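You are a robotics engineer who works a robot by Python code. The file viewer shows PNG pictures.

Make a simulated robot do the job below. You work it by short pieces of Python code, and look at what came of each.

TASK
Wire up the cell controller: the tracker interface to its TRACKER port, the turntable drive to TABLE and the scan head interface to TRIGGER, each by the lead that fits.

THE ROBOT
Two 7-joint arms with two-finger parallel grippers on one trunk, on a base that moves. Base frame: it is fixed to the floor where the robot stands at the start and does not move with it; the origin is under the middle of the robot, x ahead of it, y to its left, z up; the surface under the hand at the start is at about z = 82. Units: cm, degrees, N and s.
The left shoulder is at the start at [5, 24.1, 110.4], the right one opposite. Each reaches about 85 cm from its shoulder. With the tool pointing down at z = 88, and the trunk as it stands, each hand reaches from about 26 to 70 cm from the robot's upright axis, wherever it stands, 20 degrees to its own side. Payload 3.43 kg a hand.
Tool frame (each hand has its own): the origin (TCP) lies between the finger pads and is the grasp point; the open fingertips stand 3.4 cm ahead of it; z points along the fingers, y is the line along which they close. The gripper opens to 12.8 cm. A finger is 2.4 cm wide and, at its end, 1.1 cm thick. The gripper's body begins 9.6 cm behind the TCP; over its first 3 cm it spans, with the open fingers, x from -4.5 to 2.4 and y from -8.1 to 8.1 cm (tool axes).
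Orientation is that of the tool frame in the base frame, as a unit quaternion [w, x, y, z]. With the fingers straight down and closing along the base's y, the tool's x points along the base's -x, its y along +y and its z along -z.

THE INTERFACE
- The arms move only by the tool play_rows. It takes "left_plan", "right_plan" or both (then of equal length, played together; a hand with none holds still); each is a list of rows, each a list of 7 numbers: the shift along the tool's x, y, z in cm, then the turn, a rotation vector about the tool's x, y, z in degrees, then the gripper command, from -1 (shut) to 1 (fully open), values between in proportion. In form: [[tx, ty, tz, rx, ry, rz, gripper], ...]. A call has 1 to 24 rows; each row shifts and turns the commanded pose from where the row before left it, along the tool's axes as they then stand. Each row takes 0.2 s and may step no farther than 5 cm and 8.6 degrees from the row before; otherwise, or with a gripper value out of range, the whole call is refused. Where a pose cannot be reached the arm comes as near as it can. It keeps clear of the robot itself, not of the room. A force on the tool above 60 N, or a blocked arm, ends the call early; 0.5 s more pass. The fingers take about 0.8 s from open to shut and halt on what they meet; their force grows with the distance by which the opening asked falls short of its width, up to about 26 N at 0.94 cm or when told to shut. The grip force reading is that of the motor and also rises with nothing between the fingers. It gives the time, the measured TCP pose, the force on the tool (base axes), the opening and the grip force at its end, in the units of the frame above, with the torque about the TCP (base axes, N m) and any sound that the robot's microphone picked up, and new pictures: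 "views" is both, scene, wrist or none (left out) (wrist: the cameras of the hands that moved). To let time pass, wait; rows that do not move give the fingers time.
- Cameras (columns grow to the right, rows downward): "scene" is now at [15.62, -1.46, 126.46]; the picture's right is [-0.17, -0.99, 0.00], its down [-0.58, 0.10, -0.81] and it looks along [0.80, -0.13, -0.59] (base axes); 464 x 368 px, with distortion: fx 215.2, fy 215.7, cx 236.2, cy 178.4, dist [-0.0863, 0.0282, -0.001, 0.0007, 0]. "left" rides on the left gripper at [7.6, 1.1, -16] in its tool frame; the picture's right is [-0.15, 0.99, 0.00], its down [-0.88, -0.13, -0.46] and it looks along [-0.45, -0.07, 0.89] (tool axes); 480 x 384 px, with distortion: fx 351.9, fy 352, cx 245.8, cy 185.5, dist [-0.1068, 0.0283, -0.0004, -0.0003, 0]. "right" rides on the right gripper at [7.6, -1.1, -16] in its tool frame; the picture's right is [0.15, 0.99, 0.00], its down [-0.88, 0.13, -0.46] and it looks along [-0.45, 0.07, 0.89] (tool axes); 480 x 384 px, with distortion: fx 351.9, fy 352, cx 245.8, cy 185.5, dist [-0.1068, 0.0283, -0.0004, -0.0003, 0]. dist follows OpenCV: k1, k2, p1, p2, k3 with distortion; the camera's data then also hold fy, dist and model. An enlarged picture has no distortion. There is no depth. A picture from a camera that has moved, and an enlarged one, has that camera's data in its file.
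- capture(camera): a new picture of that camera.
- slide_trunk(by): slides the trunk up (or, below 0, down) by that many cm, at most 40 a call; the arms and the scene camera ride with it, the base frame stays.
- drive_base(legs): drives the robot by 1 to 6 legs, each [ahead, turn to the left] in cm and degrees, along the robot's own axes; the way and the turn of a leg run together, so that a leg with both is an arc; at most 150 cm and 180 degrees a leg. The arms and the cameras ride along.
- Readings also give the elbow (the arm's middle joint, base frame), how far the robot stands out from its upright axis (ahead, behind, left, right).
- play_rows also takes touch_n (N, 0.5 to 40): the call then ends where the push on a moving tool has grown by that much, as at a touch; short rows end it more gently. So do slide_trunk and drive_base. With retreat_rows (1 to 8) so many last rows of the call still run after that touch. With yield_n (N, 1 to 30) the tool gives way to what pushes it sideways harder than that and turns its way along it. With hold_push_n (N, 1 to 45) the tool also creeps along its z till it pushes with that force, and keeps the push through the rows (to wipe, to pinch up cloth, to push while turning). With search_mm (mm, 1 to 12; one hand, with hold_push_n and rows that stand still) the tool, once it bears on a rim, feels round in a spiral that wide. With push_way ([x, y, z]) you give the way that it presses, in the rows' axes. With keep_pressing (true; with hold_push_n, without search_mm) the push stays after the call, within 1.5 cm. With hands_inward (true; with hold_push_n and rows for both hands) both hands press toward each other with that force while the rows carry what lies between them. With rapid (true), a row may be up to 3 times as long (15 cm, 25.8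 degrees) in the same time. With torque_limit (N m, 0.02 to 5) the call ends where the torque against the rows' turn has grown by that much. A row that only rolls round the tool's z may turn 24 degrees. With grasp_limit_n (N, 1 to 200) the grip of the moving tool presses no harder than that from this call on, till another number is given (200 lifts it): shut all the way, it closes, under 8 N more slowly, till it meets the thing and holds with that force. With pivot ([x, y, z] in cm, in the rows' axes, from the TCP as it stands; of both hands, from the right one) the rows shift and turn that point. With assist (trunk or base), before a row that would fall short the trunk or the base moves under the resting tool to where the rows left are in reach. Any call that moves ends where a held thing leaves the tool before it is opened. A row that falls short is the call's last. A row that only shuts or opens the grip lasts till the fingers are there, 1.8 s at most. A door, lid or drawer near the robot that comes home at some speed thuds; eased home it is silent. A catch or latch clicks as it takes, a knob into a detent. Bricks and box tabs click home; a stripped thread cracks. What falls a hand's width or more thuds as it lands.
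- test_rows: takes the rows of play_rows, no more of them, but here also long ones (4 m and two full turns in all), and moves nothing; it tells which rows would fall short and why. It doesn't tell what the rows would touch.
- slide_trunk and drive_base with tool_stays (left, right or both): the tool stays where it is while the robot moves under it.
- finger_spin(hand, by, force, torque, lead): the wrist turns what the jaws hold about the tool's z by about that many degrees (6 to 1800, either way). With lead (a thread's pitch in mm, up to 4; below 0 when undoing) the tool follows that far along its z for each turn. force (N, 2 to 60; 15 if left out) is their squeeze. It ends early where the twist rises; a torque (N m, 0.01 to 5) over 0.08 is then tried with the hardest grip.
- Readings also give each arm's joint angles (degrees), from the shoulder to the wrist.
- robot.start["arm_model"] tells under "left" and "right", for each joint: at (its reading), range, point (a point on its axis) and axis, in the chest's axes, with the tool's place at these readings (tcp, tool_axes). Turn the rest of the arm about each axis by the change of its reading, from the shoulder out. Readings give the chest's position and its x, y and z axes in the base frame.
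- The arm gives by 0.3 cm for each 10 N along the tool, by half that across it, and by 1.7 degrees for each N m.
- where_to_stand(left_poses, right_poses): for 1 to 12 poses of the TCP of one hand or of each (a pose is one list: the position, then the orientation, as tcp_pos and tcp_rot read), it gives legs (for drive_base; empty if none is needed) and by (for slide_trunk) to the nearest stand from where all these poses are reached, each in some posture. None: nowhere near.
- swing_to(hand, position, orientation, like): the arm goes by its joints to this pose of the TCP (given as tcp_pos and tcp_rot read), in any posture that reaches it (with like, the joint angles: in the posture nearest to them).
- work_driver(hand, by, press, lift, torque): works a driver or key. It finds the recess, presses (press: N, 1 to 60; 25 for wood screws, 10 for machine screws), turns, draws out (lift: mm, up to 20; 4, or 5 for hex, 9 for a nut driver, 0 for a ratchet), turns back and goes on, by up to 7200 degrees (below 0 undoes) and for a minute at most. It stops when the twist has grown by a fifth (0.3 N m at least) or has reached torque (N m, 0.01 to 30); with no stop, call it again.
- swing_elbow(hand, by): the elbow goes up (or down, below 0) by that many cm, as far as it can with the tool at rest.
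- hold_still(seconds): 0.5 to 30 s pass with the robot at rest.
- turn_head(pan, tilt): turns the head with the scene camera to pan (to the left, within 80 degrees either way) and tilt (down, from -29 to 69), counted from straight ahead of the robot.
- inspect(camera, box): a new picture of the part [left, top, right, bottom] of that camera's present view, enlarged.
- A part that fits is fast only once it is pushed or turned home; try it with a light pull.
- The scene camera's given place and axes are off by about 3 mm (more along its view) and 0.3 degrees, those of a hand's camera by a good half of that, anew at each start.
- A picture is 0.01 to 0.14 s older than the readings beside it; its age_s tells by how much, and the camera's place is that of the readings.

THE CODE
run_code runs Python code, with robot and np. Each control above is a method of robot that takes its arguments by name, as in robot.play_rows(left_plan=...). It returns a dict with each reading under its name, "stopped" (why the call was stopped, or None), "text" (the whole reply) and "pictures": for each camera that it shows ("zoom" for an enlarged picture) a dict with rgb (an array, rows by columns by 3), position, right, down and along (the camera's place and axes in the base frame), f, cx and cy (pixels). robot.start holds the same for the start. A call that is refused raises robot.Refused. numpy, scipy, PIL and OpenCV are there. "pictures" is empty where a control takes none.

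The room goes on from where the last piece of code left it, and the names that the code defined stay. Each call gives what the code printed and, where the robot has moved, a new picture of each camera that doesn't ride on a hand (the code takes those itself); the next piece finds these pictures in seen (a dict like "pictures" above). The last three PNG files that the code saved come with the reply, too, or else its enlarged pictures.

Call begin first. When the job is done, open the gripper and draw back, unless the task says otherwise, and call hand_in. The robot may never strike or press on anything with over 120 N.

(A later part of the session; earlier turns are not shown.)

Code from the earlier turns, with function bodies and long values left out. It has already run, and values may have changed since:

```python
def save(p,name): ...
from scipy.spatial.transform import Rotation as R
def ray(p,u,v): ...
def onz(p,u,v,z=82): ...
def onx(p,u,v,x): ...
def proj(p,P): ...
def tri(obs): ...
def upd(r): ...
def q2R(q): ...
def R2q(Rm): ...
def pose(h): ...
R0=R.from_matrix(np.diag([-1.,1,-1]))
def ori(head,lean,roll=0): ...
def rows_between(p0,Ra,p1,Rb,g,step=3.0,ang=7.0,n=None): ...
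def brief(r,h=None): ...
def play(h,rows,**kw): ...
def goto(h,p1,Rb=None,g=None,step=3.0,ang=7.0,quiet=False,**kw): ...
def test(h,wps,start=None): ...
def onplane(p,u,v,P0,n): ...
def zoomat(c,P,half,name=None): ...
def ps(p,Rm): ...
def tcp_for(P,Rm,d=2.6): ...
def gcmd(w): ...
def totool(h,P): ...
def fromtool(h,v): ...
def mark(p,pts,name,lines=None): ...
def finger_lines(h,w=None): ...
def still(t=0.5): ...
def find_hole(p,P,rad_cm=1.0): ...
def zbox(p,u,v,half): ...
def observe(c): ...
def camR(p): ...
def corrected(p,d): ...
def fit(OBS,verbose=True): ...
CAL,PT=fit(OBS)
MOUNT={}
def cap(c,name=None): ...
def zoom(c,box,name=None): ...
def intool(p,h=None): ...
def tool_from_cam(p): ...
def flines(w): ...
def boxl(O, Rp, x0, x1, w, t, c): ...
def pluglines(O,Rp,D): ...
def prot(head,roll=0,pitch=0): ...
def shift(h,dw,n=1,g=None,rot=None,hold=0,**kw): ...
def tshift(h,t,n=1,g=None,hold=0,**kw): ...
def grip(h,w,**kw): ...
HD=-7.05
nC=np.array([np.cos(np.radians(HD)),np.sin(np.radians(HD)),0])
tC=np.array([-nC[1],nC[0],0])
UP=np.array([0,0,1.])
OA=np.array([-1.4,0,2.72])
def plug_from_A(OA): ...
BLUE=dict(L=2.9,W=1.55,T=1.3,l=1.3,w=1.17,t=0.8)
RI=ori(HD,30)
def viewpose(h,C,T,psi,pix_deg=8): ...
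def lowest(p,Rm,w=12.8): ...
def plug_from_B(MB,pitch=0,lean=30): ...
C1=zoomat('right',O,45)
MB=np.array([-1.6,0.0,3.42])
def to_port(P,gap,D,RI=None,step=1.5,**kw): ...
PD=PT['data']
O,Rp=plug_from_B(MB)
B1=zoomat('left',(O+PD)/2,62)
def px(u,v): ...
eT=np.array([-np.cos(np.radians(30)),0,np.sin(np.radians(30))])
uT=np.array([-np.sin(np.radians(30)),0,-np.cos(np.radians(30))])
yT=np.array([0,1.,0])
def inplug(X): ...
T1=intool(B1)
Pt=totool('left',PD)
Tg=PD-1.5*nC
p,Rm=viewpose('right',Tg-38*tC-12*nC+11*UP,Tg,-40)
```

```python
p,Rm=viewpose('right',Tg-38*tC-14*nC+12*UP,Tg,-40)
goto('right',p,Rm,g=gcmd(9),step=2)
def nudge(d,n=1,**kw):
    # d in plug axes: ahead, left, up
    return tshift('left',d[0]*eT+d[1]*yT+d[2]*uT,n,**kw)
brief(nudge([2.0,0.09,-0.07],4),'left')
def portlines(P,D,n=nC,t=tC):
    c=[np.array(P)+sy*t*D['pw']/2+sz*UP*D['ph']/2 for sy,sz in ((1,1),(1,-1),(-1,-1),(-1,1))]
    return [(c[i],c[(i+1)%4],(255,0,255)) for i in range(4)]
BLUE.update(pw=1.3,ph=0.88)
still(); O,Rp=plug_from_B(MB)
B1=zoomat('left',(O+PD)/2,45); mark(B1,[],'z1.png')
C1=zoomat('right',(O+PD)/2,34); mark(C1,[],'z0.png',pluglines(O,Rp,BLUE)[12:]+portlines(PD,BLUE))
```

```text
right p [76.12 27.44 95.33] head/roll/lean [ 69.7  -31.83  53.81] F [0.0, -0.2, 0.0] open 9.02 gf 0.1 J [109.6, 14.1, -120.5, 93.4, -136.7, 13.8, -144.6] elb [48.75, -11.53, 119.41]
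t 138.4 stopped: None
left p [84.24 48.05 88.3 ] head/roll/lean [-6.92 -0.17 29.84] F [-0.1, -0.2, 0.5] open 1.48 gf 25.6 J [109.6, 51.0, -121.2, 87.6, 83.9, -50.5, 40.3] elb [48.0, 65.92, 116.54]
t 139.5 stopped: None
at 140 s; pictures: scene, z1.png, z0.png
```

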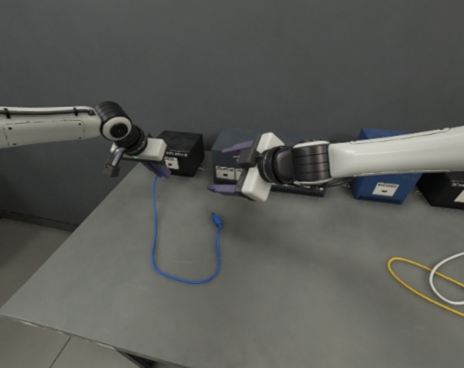

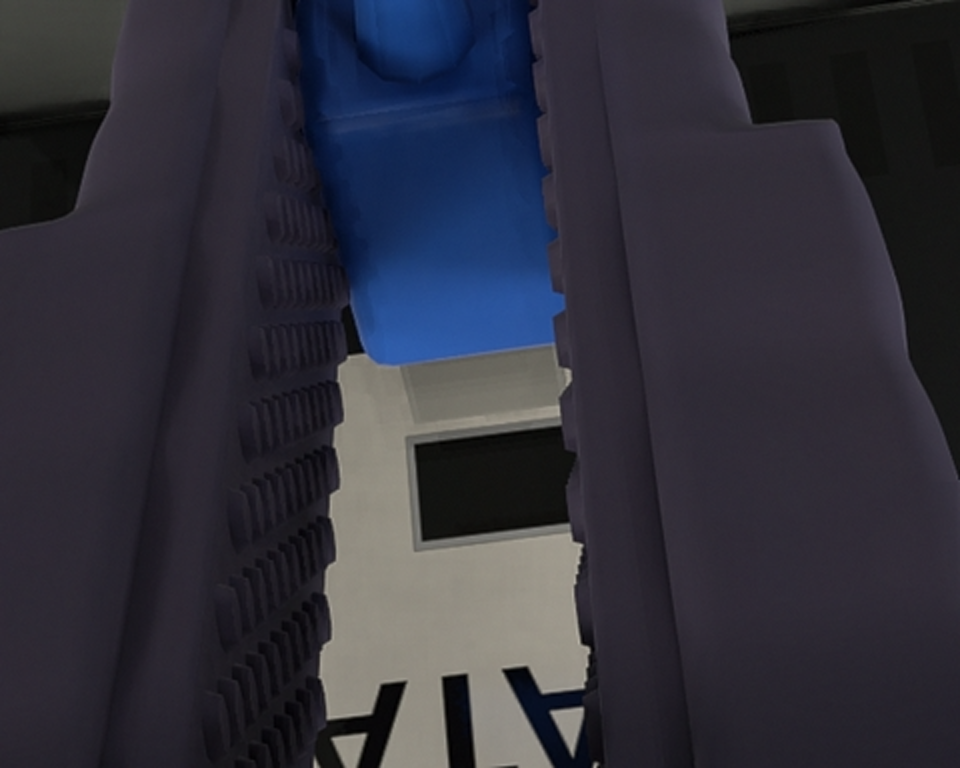

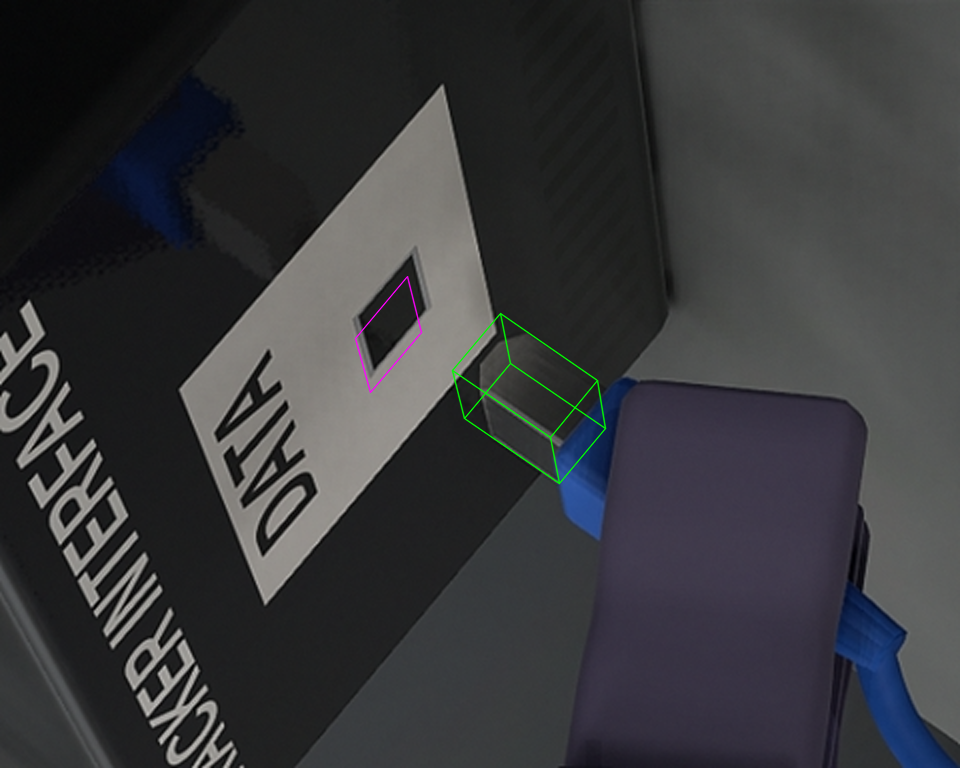

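```python
T1=intool(B1); Pt=totool('left',PD); print('port by readings',inplug(Pt))
Pt=MB+2.5*eT
for uv in [(415,444),(421,541),(560,428),(566,523)]: print(uv,inplug(onplane(T1,*px(*uv),Pt,eT)))
for uv in [(402,367),(413,423),(558,400)]: print('nose',uv,inplug(onplane(T1,*px(*uv),MB+0.4*uT,uT)))
nudge([0.5,0.0,0.05],1)
p_before=pose('left')[0]
r=nudge([2.0,0,0],16,touch_n=5); brief(r,'left'); print(r['text'][-400:])
r=still(); brief(r,'left'); print('moved',(pose('left')[0]-p_before)@np.array([nC,tC,UP]).T)
B1=zoomat('left',PD-nC,45); mark(B1,[],'z1.png')
C1=zoomat('right',PD-nC,34); mark(C1,[],'z0.png')
```

```text
port by readings [2.36 0.04 0.29]
(415, 444) [ 2.5  -0.68 -0.34]
(421, 541) [ 2.5  -0.7   0.55]
(560, 428) [ 2.5   0.49 -0.32]
(566, 523) [2.5  0.45 0.55]
nose (402, 367) [ 0.2  -0.53  0.4 ]
nose (413, 423) [ 0.99 -0.55  0.4 ]
nose (558, 400) [0.92 0.55 0.4 ]
left p [86.   47.95 88.59] head/roll/lean [-7.04 -0.14 29.86] F [1.7, -0.8, -0.1] open 1.48 gf 25.4 J [109.3, 47.5, -121.9, 82.0, 87.8, -49.5, 37.0] elb [49.87, 64.45, 116.15]
t 143.9 stopped: stopped in row 14 (left hand): the force on the tool changed by as much as was asked; the commanded pose now lies on the row's line, as far along as the tool got
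.1, 13.0]
robot x, y, heading: [18.11, 22.1, -6.7]
stands out: [67.3, 28.0, 52.9, 36.7]
chest position: [18.1, 22.08, 110.04]
chest axes: [[0.9934, -0.1151, -0.0002], [0.1151, 0.9934, 0.0], [0.0002, 0.0, 1.0]]
head pan, tilt: [10.1, 37.9]
stopped in row 14 (left hand): the force on the tool changed by as much as was asked; the commanded pose now lies on the row's line, as far along as the tool got
left p [86.   47.95 88.58] head/roll/lean [-7.04 -0.14 29.86] F [2.7, 0.4, 0.4] open 1.48 gf 26.3 J [109.3, 47.5, -121.9, 82.0, 87.7, -49.5, 37.0] elb [49.87, 64.45, 116.15]
t 144.4 stopped: None
moved [1.27 0.03 0.  ]
at 144 s; pictures: scene, z1.png, z0.png
```

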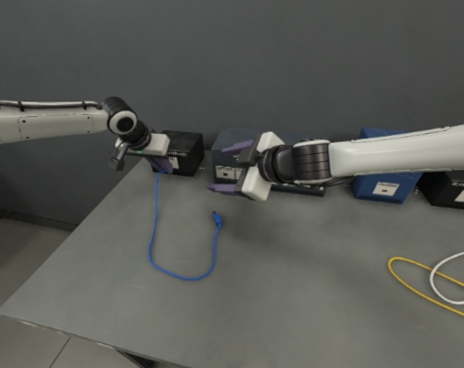

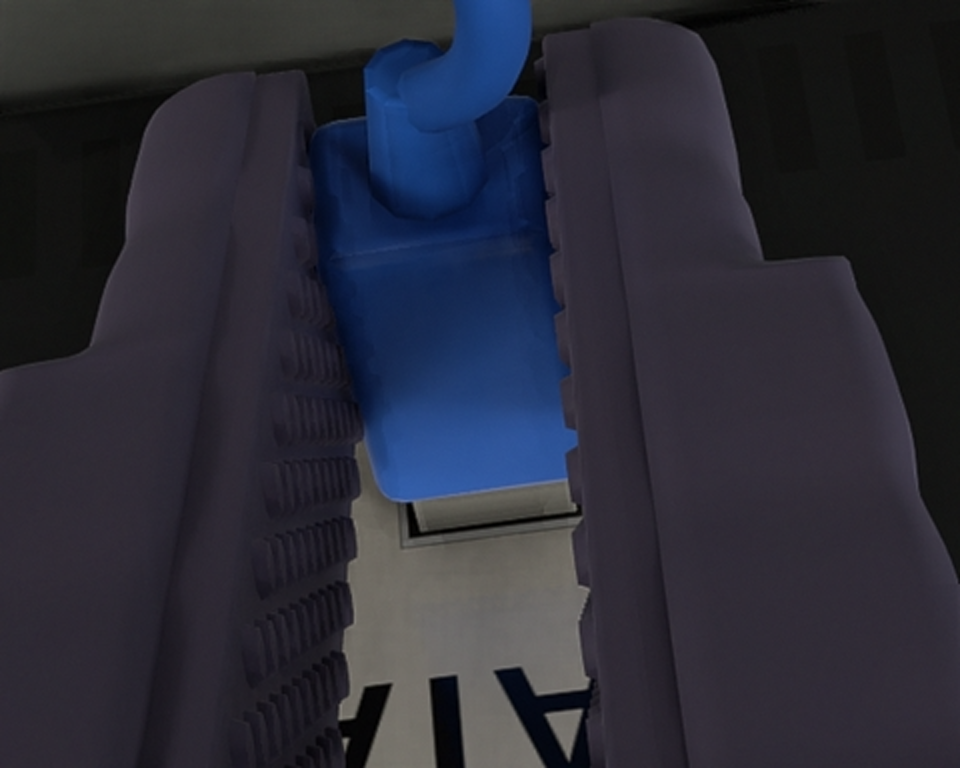

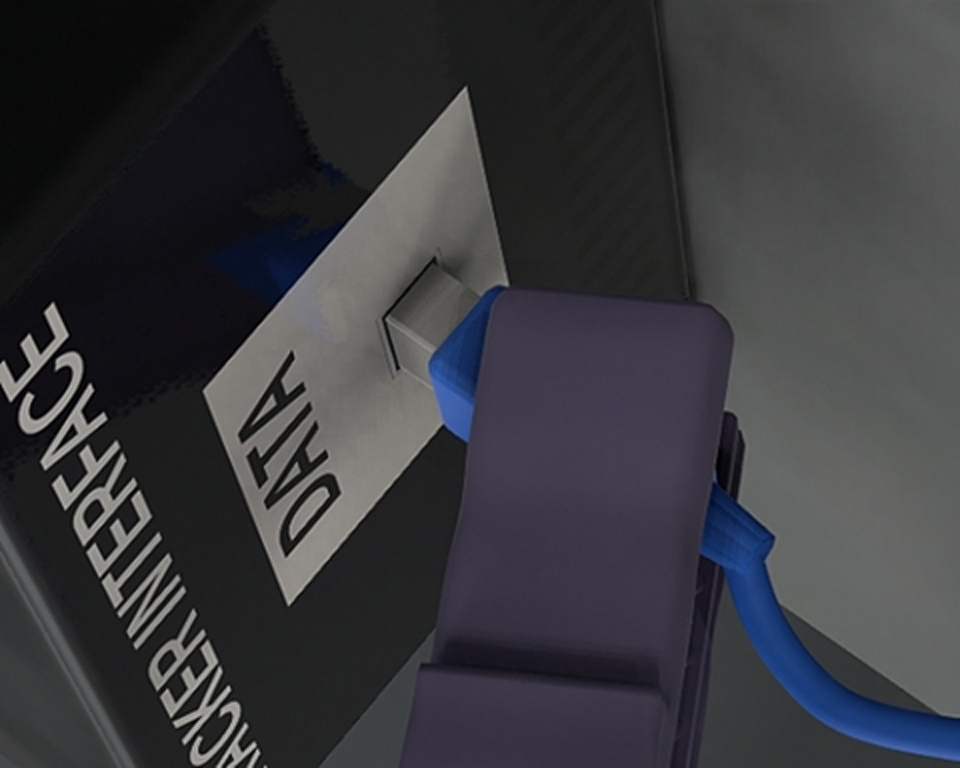

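```python
def info(r):
    t=r['text'].split('\n'); i=[k for k,l in enumerate(t) if l.startswith('head pan')][0]
    print('   >>',' | '.join(t[i+1:]),[ (k,v) for k,v in r.items() if 'sound' in k or 'heard' in k])
def push(N,n=10,**kw):
    pb=pose('left')[0]
    r=play('left',[[0,0,0,0,0,0,-1.0]]*n,hold_push_n=N,push_way=[float(x) for x in eT],**kw)
    brief(r,'left'); info(r); print('moved',(pose('left')[0]-pb)@np.array([nC,tC,UP]).T); return r
r=push(14,12)
B1=zoomat('left',PD-nC,45); mark(B1,[],'z1.png')
C1=zoomat('right',PD-nC,34); mark(C1,[],'z0.png')
```

```text
left p [86.81 47.77 88.57] head/roll/lean [-7.12 -0.03 29.35] F [-12.3, 1.8, 3.5] open 1.48 gf 25.5 J [108.0, 45.9, -120.9, 78.7, 89.5, -50.1, 34.7] elb [50.12, 63.86, 116.39]
t 146.9 stopped: None
   >> heard: snap [('heard', 'snap')]
moved [ 0.83 -0.08 -0.01]
at 147 s; pictures: scene, z1.png, z0.png
```

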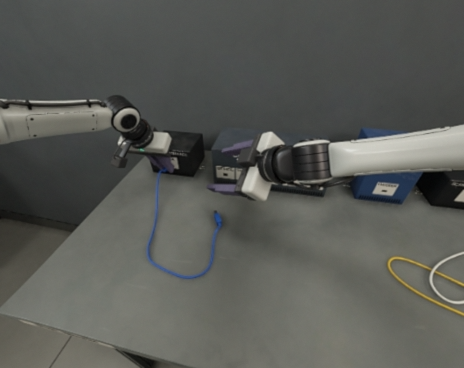

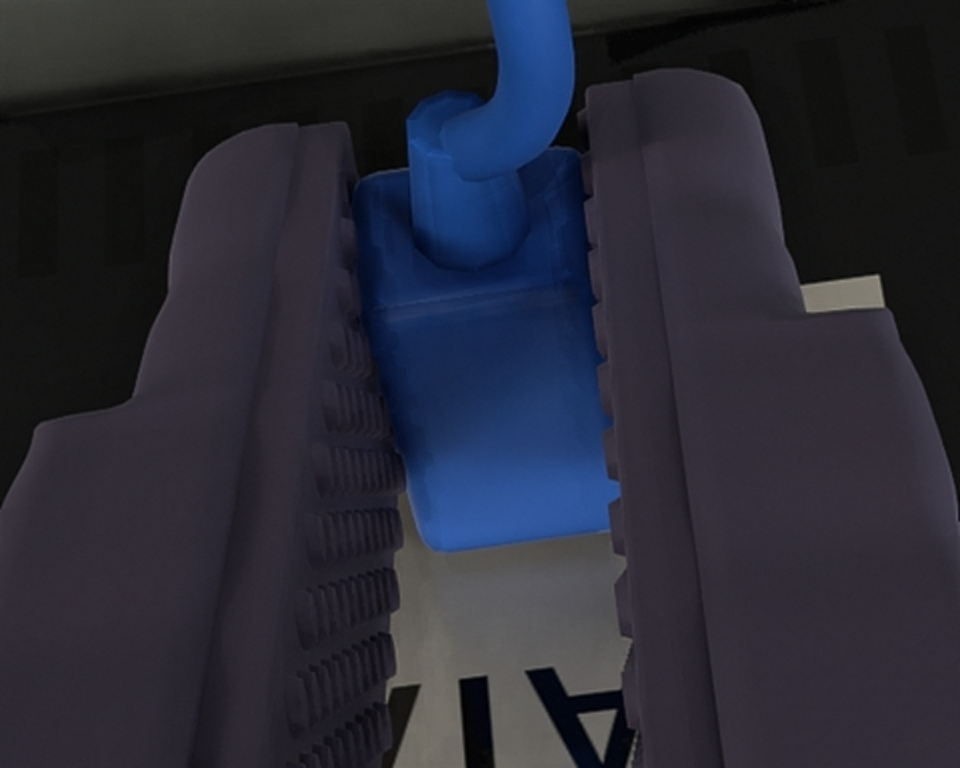

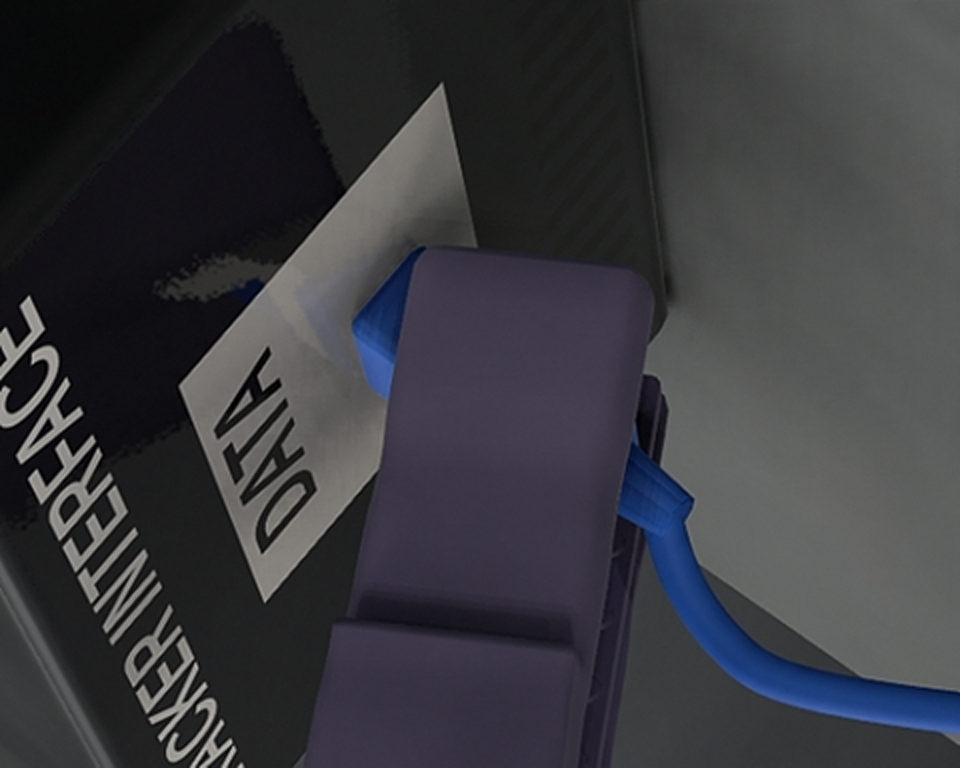

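```python
def Fp(r): return np.array(r['left_wrist_force'])@np.array([nC,tC,UP]).T
def pulltest(target=2.5):
    pb=pose('left')[0]; r=still(); f=Fp(r); print('F0',f)
    for i in range(10):
        if f[0]>target: break
        d=min(0.15,max(0.03,(target-f[0])/90))
        r=nudge([-d,0,0],1,hold=3); f=Fp(r); print(round(d,2),'F',f,'moved',(pose('left')[0]-pb)@np.array([nC,tC,UP]).T,r.get('heard'),r['stopped'])
        if -(pose('left')[0]-pb)@nC>0.35: break
    return f
f=pulltest()
```

```text
F0 [-12.73   0.24   2.8 ]
0.15 F [-10.73   0.39   2.3 ] moved [ 0.   -0.02  0.  ] None None
0.15 F [-8.63  0.54  1.  ] moved [ 0.   -0.02 -0.01] None None
0.12 F [-4.16 -0.61  0.2 ] moved [-0.01 -0.01 -0.02] None None
0.07 F [-3.81 -0.17  0.7 ] moved [-0.01 -0.01 -0.02] None None
0.07 F [-2.6  -0.12  0.  ] moved [-0.01 -0.   -0.02] None None
0.06 F [-2.63 -0.73  1.  ] moved [-0.01 -0.   -0.02] None None
0.06 F [ 0.07 -0.6  -0.6 ] moved [-0.01 -0.   -0.02] None None
0.03 F [ 2.63 -0.08  0.5 ] moved [-0.02 -0.01 -0.03] None None
at 155 s; pictures: scene
```

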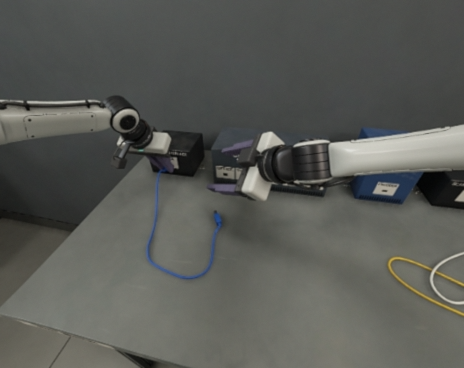

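```python
def release():
    r=nudge([0.12,0,0],1,hold=2); print(Fp(r))
    grip('left',3.4)
    r=tshift('left',[0,0,-5],5); brief(r,'left'); info(r)
release()
C1=zoomat('right',PD-nC,34); mark(C1,[],'z0.png')
goto('left',[66,52,104],ori(HD,20),quiet=True)
goto('right',[66,12,102],ori(20,25),quiet=True)
sc=cap('scene')
A2=zoomat('scene',[71,26,83],28,'z1.png')
```

```text
[ 0.11 -0.09 -0.5 ]
left p [84.54 48.13 93.07] head/roll/lean [-7.09  0.14 30.32] F [0.1, 0.3, 0.6] open 3.4 gf 0.1 J [114.1, 51.1, -119.3, 87.0, 87.5, -55.6, 37.3] elb [47.85, 66.16, 117.6]
t 158.6 stopped: None
   >>  []
at 163 s; pictures: scene, z0.png, z1.png
```

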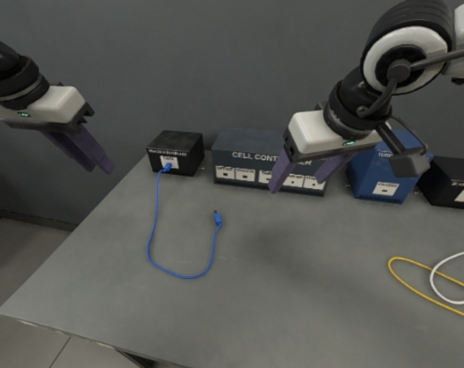

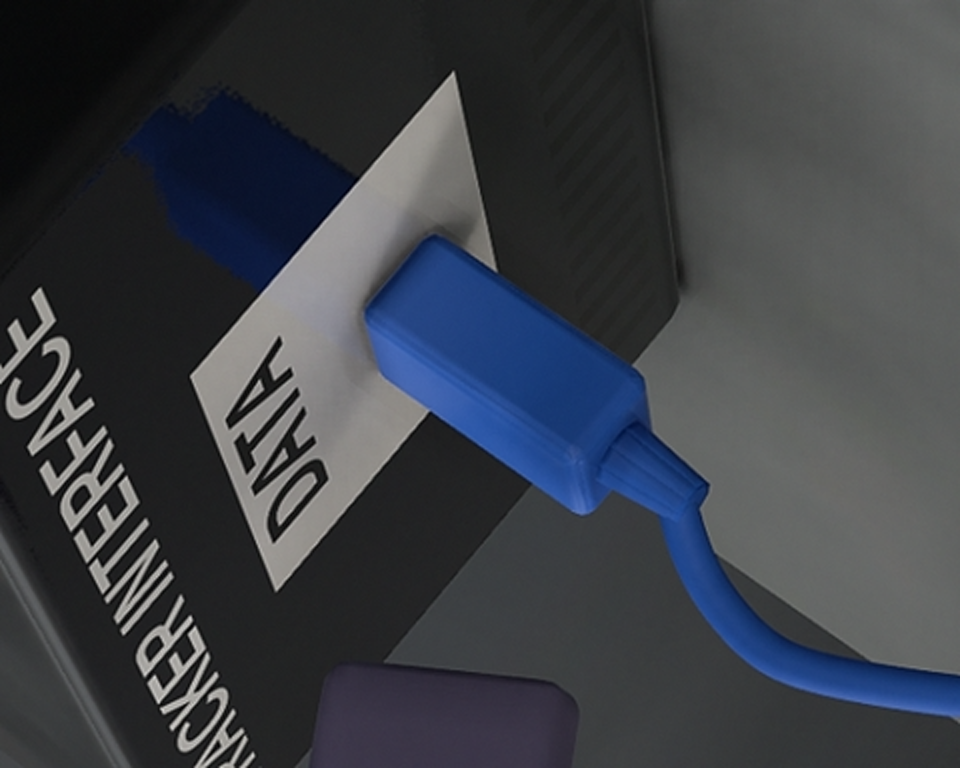

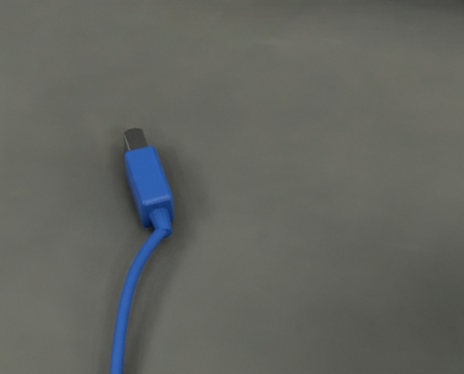

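```python
a=onz(A2,139,149,83.55);b=onz(A2,157,202,83.55); hd=np.degrees(np.arctan2(*(a-b)[[1,0]])); print(a,b,hd,np.linalg.norm(a-b), onz(A2,125,152,83.55),onz(A2,154,147,83.55))
ev=(a-b)/np.linalg.norm(a-b)
P=a+1.4*ev
test('right',[([68,20,102],ori(-70,0)),([P[0],P[1],96],ori(hd-180,0)),([P[0],P[1],85.5],ori(hd-180,0))])
```

```text
[72.17 29.95 83.55] [69.48 28.86 83.55] 22.00644459801616 2.9062869007272103 [71.97 30.49 83.55] [72.32 29.36 83.55]
right hand would fall short: row 2, 3 (row 2: the arm would meet the robot's body; short by 6.0 cm and 40.0 degrees; no clear posture reaches the last pose from here; it does with the base 10.0 cm ahead and 0.0 to the left; it does with the tool turned by [6.0, -14.0, 0.0] degrees about the base axes; with assist the robot looks for a place from which the rows are in reach)
at 163 s; pictures: scene
```

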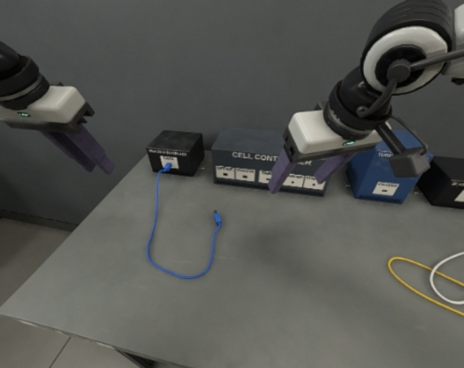

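```python
goto('right',[60,-5,104],ori(HD,25),quiet=True)
RAl=ori(HD+180,0,45); RBr=ori(HD,30,45); HO=np.array([67,23,95.])
test('left',[([68,42,102],ori(-70,0)),([P[0],P[1],98],ori(hd-180,0)),([P[0],P[1],85.5],ori(hd-180,0)),([70,28,97],ori(-170,0)),(HO-RAl.apply(OA),RAl)])
test('right',[(HO-RBr.apply(MB),RBr),(PT['tracker']-RI.apply(MB),RI)])
```

```text
every row is in reach
every row is in reach
at 165 s; pictures: scene
```

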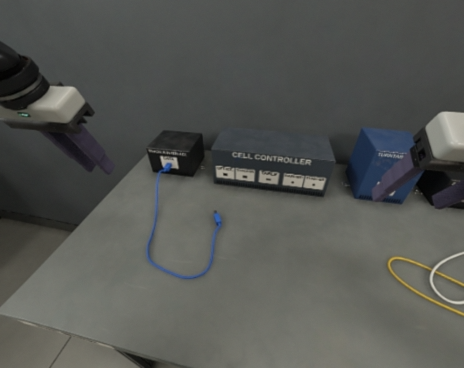

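```python
def settle(h,P,Rm,**kw):
    r=goto(h,P,Rm,quiet=True,**kw); still(); return r
goto('left',[68,42,102],ori(-70,0),g=gcmd(2.6),quiet=True)
goto('left',[P[0]-1,P[1],97],ori(hd-180,0),quiet=True)
goto('left',[P[0],P[1],88.0],ori(hd-180,0),step=2)
still()
A1=zoomat('left',fromtool('left',[-1.5,0,5]),55); mark(intool(A1),[],'z0.png',flines(2.6))
A2=zoomat('scene',a,28,'z1.png')
```

```text
left p [73.31 30.47 88.06] head/roll/lean [-157.63    0.49   -0.14] F [-0.1, 0.6, -0.2] open 2.6 gf 0.0 J [101.4, 26.5, -105.5, 78.7, 102.2, -81.5, -101.1] elb [55.27, 54.25, 115.21]
t 171.7 stopped: None
at 172 s; pictures: scene, z0.png, z1.png
```

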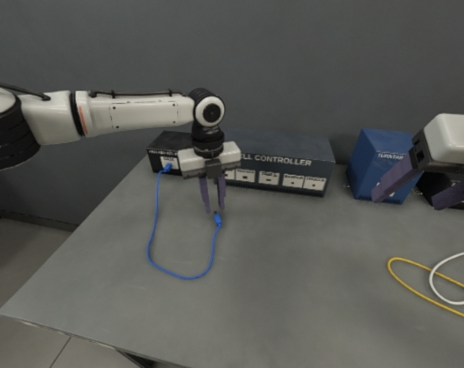

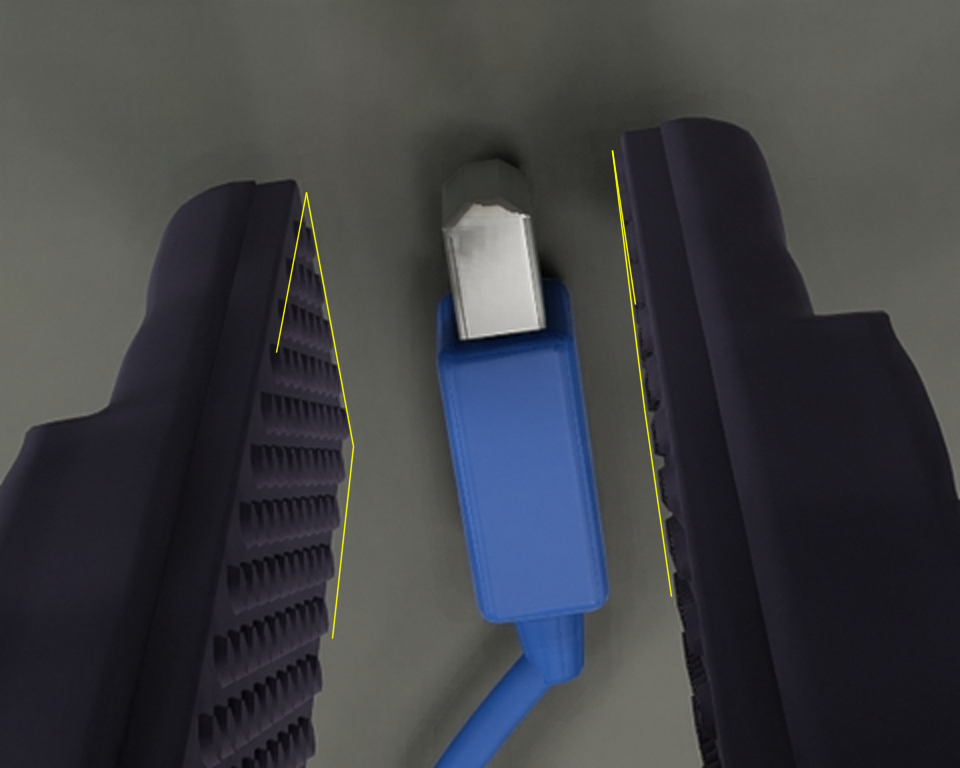

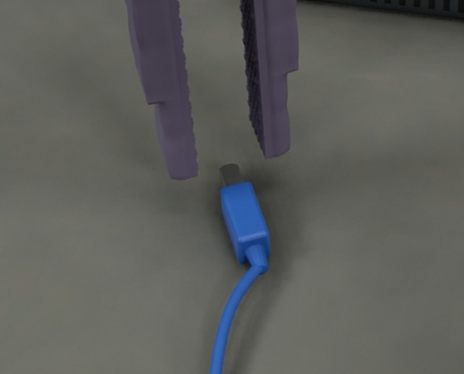

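```python
T1=intool(A1); zt=pose('left')[0][2]-82.0
for n,uv,hh in [('top fl',(443,360),1.5),('top fr',(576,343),1.5),('top bl',(480,622),1.5),('top br',(608,604),1.5),('nose base l',(459,339),1.36),('nose base r',(545,329),1.36),('nose tip',(488,203),1.3)]:
    print(n,onz(T1,*px(*uv),zt-hh))
for uv in [(297,181),(622,134),(347,430)]: print(onz(T1,*px(*uv),3.4))
```

```text
top fl [-1.01 -0.48  4.61]
top fr [-1.02  0.76  4.61]
top bl [-3.83 -0.54  4.61]
top br [-3.8   0.73  4.61]
nose base l [-0.88 -0.31  4.75]
nose base r [-0.9   0.49  4.75]
nose tip [0.38 0.14 4.81]
[ 1.31 -1.36  3.4 ]
[1.33 1.4  3.4 ]
[-1.04 -1.33  3.4 ]
at 172 s; pictures: none, as the robot has not moved
```

```python
MOUNT['left']['position']=MOUNT['left']['position']+np.array([-0.1,0,0])
tshift('left',[0.35,0.09,0.3],1)
r=tshift('left',[0,0,2.8],16,touch_n=3); brief(r,'left')
tshift('left',[0,0,-0.12],1); brief(still(),'left')
A1=zoomat('left',fromtool('left',[-1.5,0,2.7]),55); T1=intool(A1)
RpA=R.from_matrix(np.array([[1,0,0],[0,0,1],[0,-1,0]]).T)
mark(T1,[],'z0.png',flines(2.6)+pluglines(OA,RpA,BLUE))
```

```text
left p [73.72 30.47 85.36] head/roll/lean [-157.63    0.52   -0.25] F [-0.3, -1.0, 0.6] open 2.6 gf 0.1 J [99.7, 25.9, -107.6, 77.7, 101.5, -78.5, -101.7] elb [55.51, 54.19, 114.37]
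t 176.2 stopped: stopped in row 15 (left hand): the force on the tool changed by as much as was asked; the commanded pose now lies on the row's line, as far along as the tool got
left p [73.81 30.4  85.53] head/roll/lean [-157.63    0.63   -0.23] F [-0.4, -0.3, 0.4] open 2.59 gf 0.0 J [99.8, 26.0, -107.5, 77.8, 101.5, -78.6, -101.7] elb [55.43, 54.12, 114.29]
t 177.2 stopped: None
at 177 s; pictures: scene, z0.png
```

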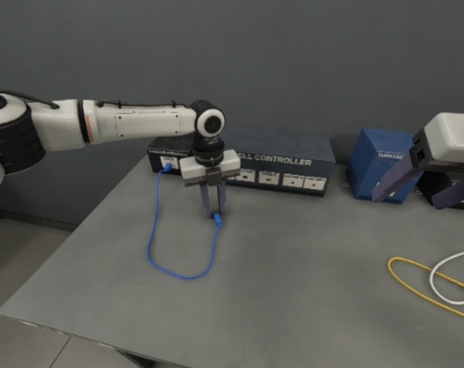

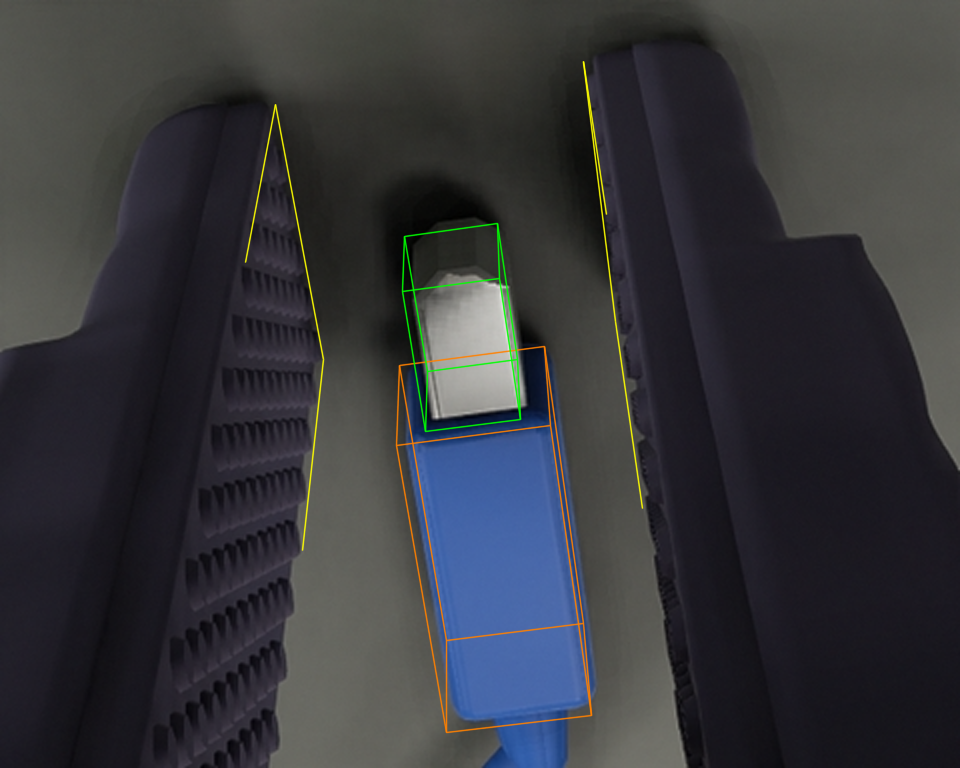

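```python
tshift('left',[0.06,0.05,0],1)
grip('left',1.3)
brief(grip('left',0),'left')
tshift('left',[0,0,-5],5)
goto('left',[70,27,97],ori(-175,0,10),step=2,ang=5,quiet=True)
OA=np.array([-1.37,0,2.7])
goto('left',HO-RAl.apply(OA),RAl,step=2,ang=5)
still()
def plug_A(h,OA):
    p,Rm=pose(h); s=1 if h=='right' else -1
    return p+Rm.apply(OA), Rm*R.from_matrix(np.array([[1,0,0],[0,0,s],[0,-s,0]]).T)
O,Rp=plug_A('left',OA); print(O,Rp.as_euler('ZYX',degrees=True))
RB2=Rp*R.from_euler('y',-30,degrees=True)*R0
pB=O-1.95*Rp.apply([1,0,0])-RB2.apply([0,0,2.4])
goto('right',pB-RB2.apply([0,0,12])+np.array([3,0,0]),RB2,g=gcmd(3.4),quiet=True)
goto('right',pB-RB2.apply([0,0,3.5]),RB2,step=1.5)
still()
O,Rp=plug_A('left',OA)
B1=zoomat('right',O-1.0*nC,62); mark(B1,[],'z0.png',pluglines(O,Rp,BLUE)+finger_lines('right'))
B2=zoomat('scene',O-1.0*nC,34); mark(B2,[],'z1.png',pluglines(O,Rp,BLUE)+finger_lines('right'))
```

```text
left p [73.83 30.35 85.53] head/roll/lean [-158.1     0.61   -0.12] F [1.2, 0.2, -0.2] open 0.7 gf 26.0 J [99.7, 25.9, -107.4, 77.7, 101.5, -78.7, -102.2] elb [55.58, 53.96, 114.3]
t 179.1 stopped: None
  ERR 0.46 0.31 time_s: 182.0
left_tcp_pos: [69.75, 26.64, 96.87]
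left_tcp_rot: [0.085, 0.995, 0.045, 0.003]
left_wrist_force: [-0.4, -0.3, -0.5]
left_ft_torque: [-0.02, 0.02, 0.0]
left_opening: 0.7
left_finger_force: 26.1
left_joint angles: [107.5, 30.2, -96.9, 86.3, 108.9, -84.1, -112.8]
left_elbow: [53.83, 56.22, 118.12]
right_tcp_pos: [60.08, -4.98, 104.17]
right_tcp_rot: [0.216, 0.058, 0.975, -0.016]
right_w
left p [68.78 24.78 96.96] head/roll/lean [172.91  45.1   -0.34] F [0.5, 0.0, 0.3] open 0.7 gf 26.3 J [89.4, 46.5, -83.5, 92.3, 123.0, -64.5, -140.6] elb [50.49, 63.95, 110.38]
t 184.0 stopped: None
[67.21 23.04 95.02] [-6.71 -0.29 45.01]
right p [61.81 19.97 98.45] head/roll/lean [-6.45 45.23 30.45] F [0.6, 0.5, -0.4] open 3.35 gf 0.0 J [118.2, 34.4, -112.6, 129.5, -127.4, 37.8, -46.0] elb [42.33, -20.8, 121.86]
t 187.9 stopped: None
at 188 s; pictures: scene, z0.png, z1.png
```

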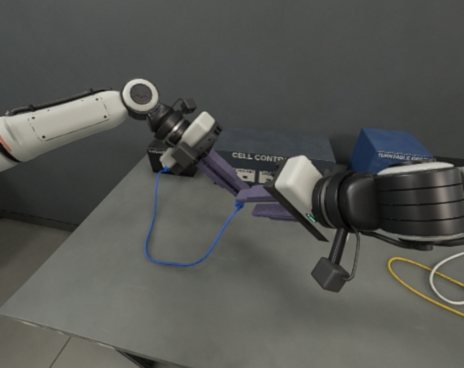

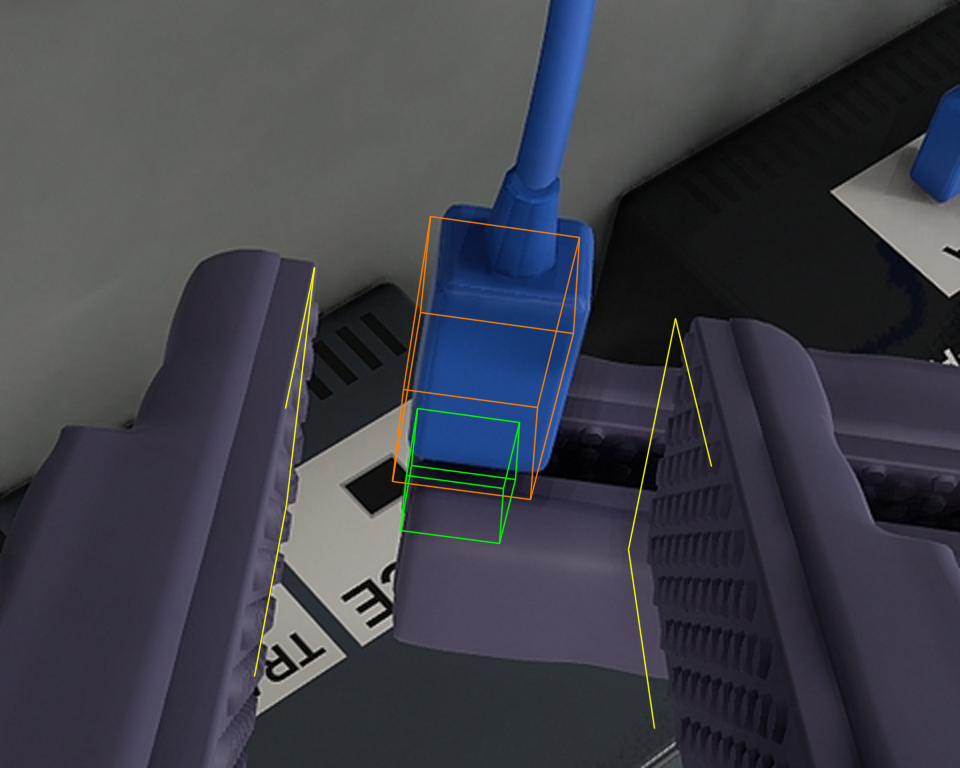

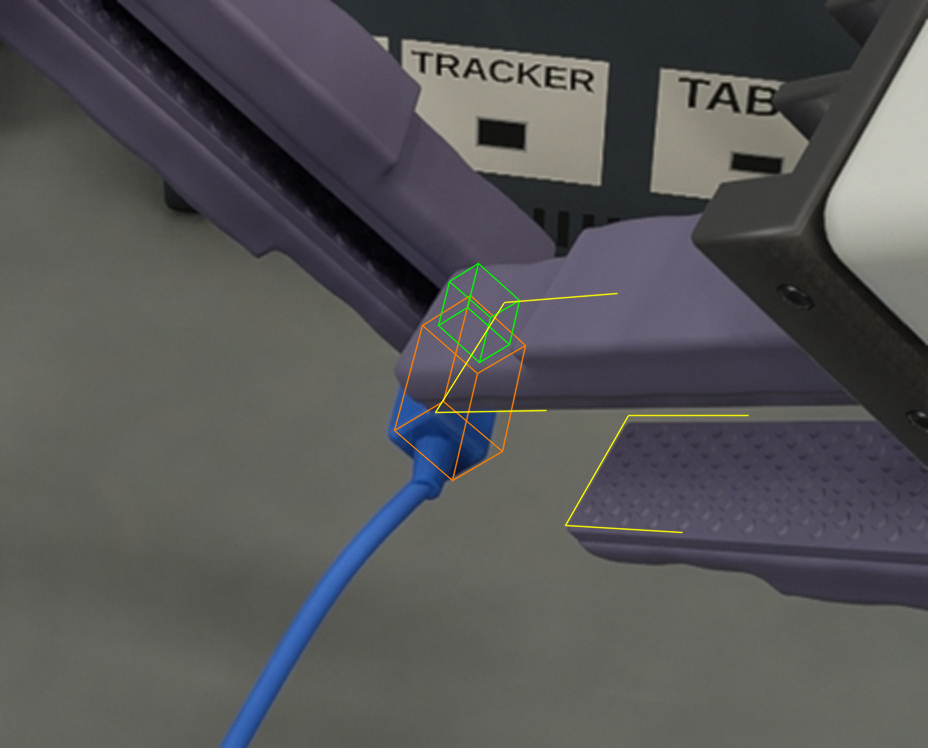

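```python
HB='right'
RpB=R0.inv()*R.from_euler('y',30,degrees=True)
pB=O-1.95*Rp.apply([1,0,0])-RB2.apply([0,0,2.4])+RB2.apply([0,0.1,0])
goto('right',pB,RB2,step=0.7,touch_n=4)
still()
O,Rp=plug_A('left',OA)
print('plug in right',totool('right',O),totool('right',O-2.9*Rp.apply([1,0,0])))
B1=zoomat('right',O-1.0*nC,55); mark(intool(B1),[],'z0.png',pluglines(MB,RpB,BLUE)+flines(3.4))
```

```text
right p [63.89 21.98 96.51] head/roll/lean [-6.25 44.72 30.65] F [1.2, 0.1, 0.1] open 3.35 gf 0.1 J [113.7, 29.2, -112.3, 123.9, -130.8, 38.0, -45.2] elb [44.42, -18.84, 120.71]
t 190.2 stopped: None
plug in right [-1.71 -0.01  3.4 ] [ 0.8  -0.01  1.95]
at 191 s; pictures: scene, z0.png
```

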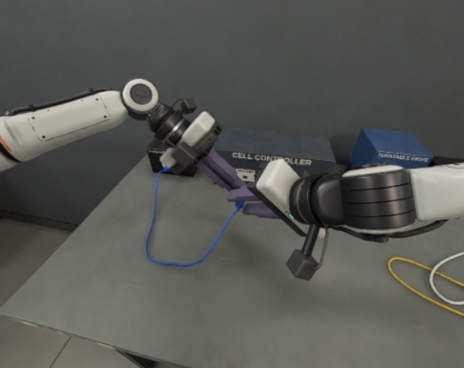

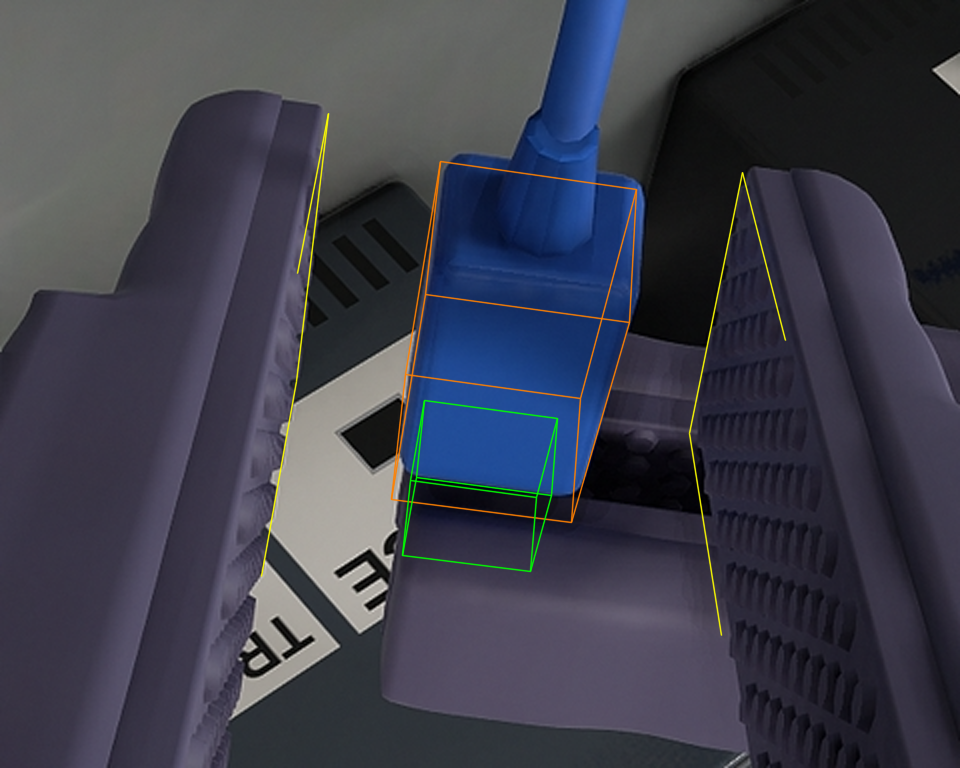

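```python
tshift('right',[0.13,0.04,0.03],1)
grip('right',2.0)
r=grip('right',0); brief(r)
assert 1.15<r['right_opening']<1.7
grip('left',2.4)
tshift('left',[1.5,0,-1.0],2)
tshift('left',[2,0,-7],4)
goto('left',[68,46,106],ori(-140,15,10),g=gcmd(9),quiet=True)
def to_port(P,gap,D,step=1.5,**kw):
    return goto(HB,np.array(P)-(gap+D['l'])*nC-RI.apply(MB),RI,step=step,**kw)
def nudge(d,n=1,**kw): return tshift(HB,d[0]*eT+d[1]*yT+d[2]*uT,n,**kw)
def plug_from_B(MB):
    p,Rm=pose(HB); return p+Rm.apply(MB), Rm*RpB
def Fp(r): return np.array(r[HB+'_wrist_force'])@np.array([nC,tC,UP]).T
def push(N,n=10,**kw):
    pb=pose(HB)[0]
    r=play(HB,[[0,0,0,0,0,0,-1.0]]*n,hold_push_n=N,push_way=[float(x) for x in eT],**kw)
    brief(r,HB); info(r); print('moved',(pose(HB)[0]-pb)@np.array([nC,tC,UP]).T); return r
def pulltest(target=2.5):
    pb=pose(HB)[0]; r=still(); f=Fp(r); print('F0',f)
    for i in range(12):
        if f[0]>target: break
        d=min(0.2,max(0.04,(target-f[0])/60))
        r=nudge([-d,0,0],1,hold=3); f=Fp(r); print(round(d,2),'F',f,'moved',(pose(HB)[0]-pb)@np.array([nC,tC,UP]).T,r.get('heard'),r['stopped'])
        if -(pose(HB)[0]-pb)@nC>0.15: break
    return f
def release():
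    r=nudge([0.12,0,0],1,hold=2); print(Fp(r))
    grip(HB,3.4)
    r=tshift(HB,[0,0,-5],5); brief(r,HB); info(r)
PK=PT['tracker']
goto('right',[71,24,93],RI,step=2,ang=5,quiet=True)
to_port(PK,3.0,BLUE)
Tg=PK-2*nC
for psi in (0,30,-30):
    p,Rm=viewpose('left',Tg+32*tC-12*nC+12*UP,Tg,psi)
    r=robot.test_rows(left_plan=rows_between(*pose('left'),p,Rm,1,n=4))
    print(psi,p,lowest(p,Rm,9),r['text'][:140])
```

```text
left p [68.78 24.78 96.95] head/roll/lean [173.    44.99  -0.42] F [0.7, 0.0, -0.7] open 0.7 gf 26.4 J [91.0, 46.5, -84.7, 92.2, 124.1, -64.5, -140.6] elb [51.16, 64.13, 110.55]
right p [63.87 21.99 96.4 ] head/roll/lean [-6.31 44.73 30.5 ] F [-0.4, 0.0, -0.7] open 1.48 gf 25.8 J [114.8, 28.7, -113.2, 124.1, -131.1, 37.4, -43.8] elb [44.51, -18.45, 121.07]
t 192.9 stopped: None
right p [77.4  23.99 88.76] head/roll/lean [-6.88 -0.41 29.99] F [-0.7, -0.6, -0.9] open 1.48 gf 26.2 J [109.4, -11.3, -120.9, 66.4, -88.5, 60.0, -99.9] elb [49.84, 2.04, 119.14]
t 202.0 stopped: None
0 [78.81 39.39 94.63] (array([68.13, 34.35, 90.96]), array([ 85.96,  62.1 , 113.96])) every row is in reach
30 [77.73 39.23 94.34] (array([63.89, 35.17, 89.42]), array([ 84.28,  60.95, 113.73])) every row is in reach
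-30 [79.86 39.74 94.36] (array([69.45, 34.12, 88.53]), array([ 88.51,  63.39, 114.02])) every row is in reach
at 202 s; pictures: scene
```

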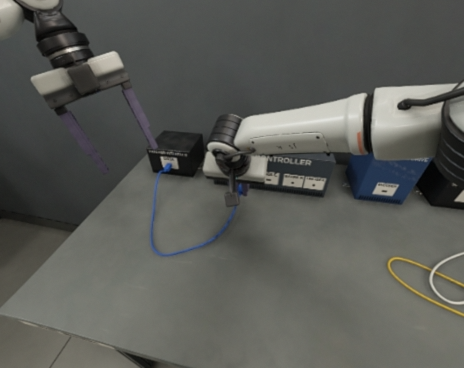

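```python
p,Rm=viewpose('left',Tg+35*tC-12*nC+12*UP,Tg,15)
goto('left',p+4*UP,Rm,quiet=True); goto('left',p,Rm,quiet=True)
to_port(PK,1.2,BLUE,step=0.6)
def look2(P,D,side):
    still(); O,Rp=plug_from_B(MB)
    B1=zoomat(HB,(O+P)/2,45); mark(B1,[],'z1.png')
    C1=zoomat(side,(O+P)/2,34); mark(C1,[],'z0.png')
    print('port by readings',inplug(totool(HB,P)))
    return B1,C1
B1,C1=look2(PK,BLUE,'left')
```

```text
right p [79.18 23.54 88.65] head/roll/lean [-7.37 -0.04 30.08] F [0.4, -0.4, 0.0] open 1.48 gf 25.9 J [106.3, -11.5, -120.1, 61.3, -89.3, 60.1, -103.1] elb [50.29, 1.95, 118.39]
t 206.3 stopped: None
port by readings [ 2.5   0.07 -0.06]
at 207 s; pictures: scene, z1.png, z0.png
```

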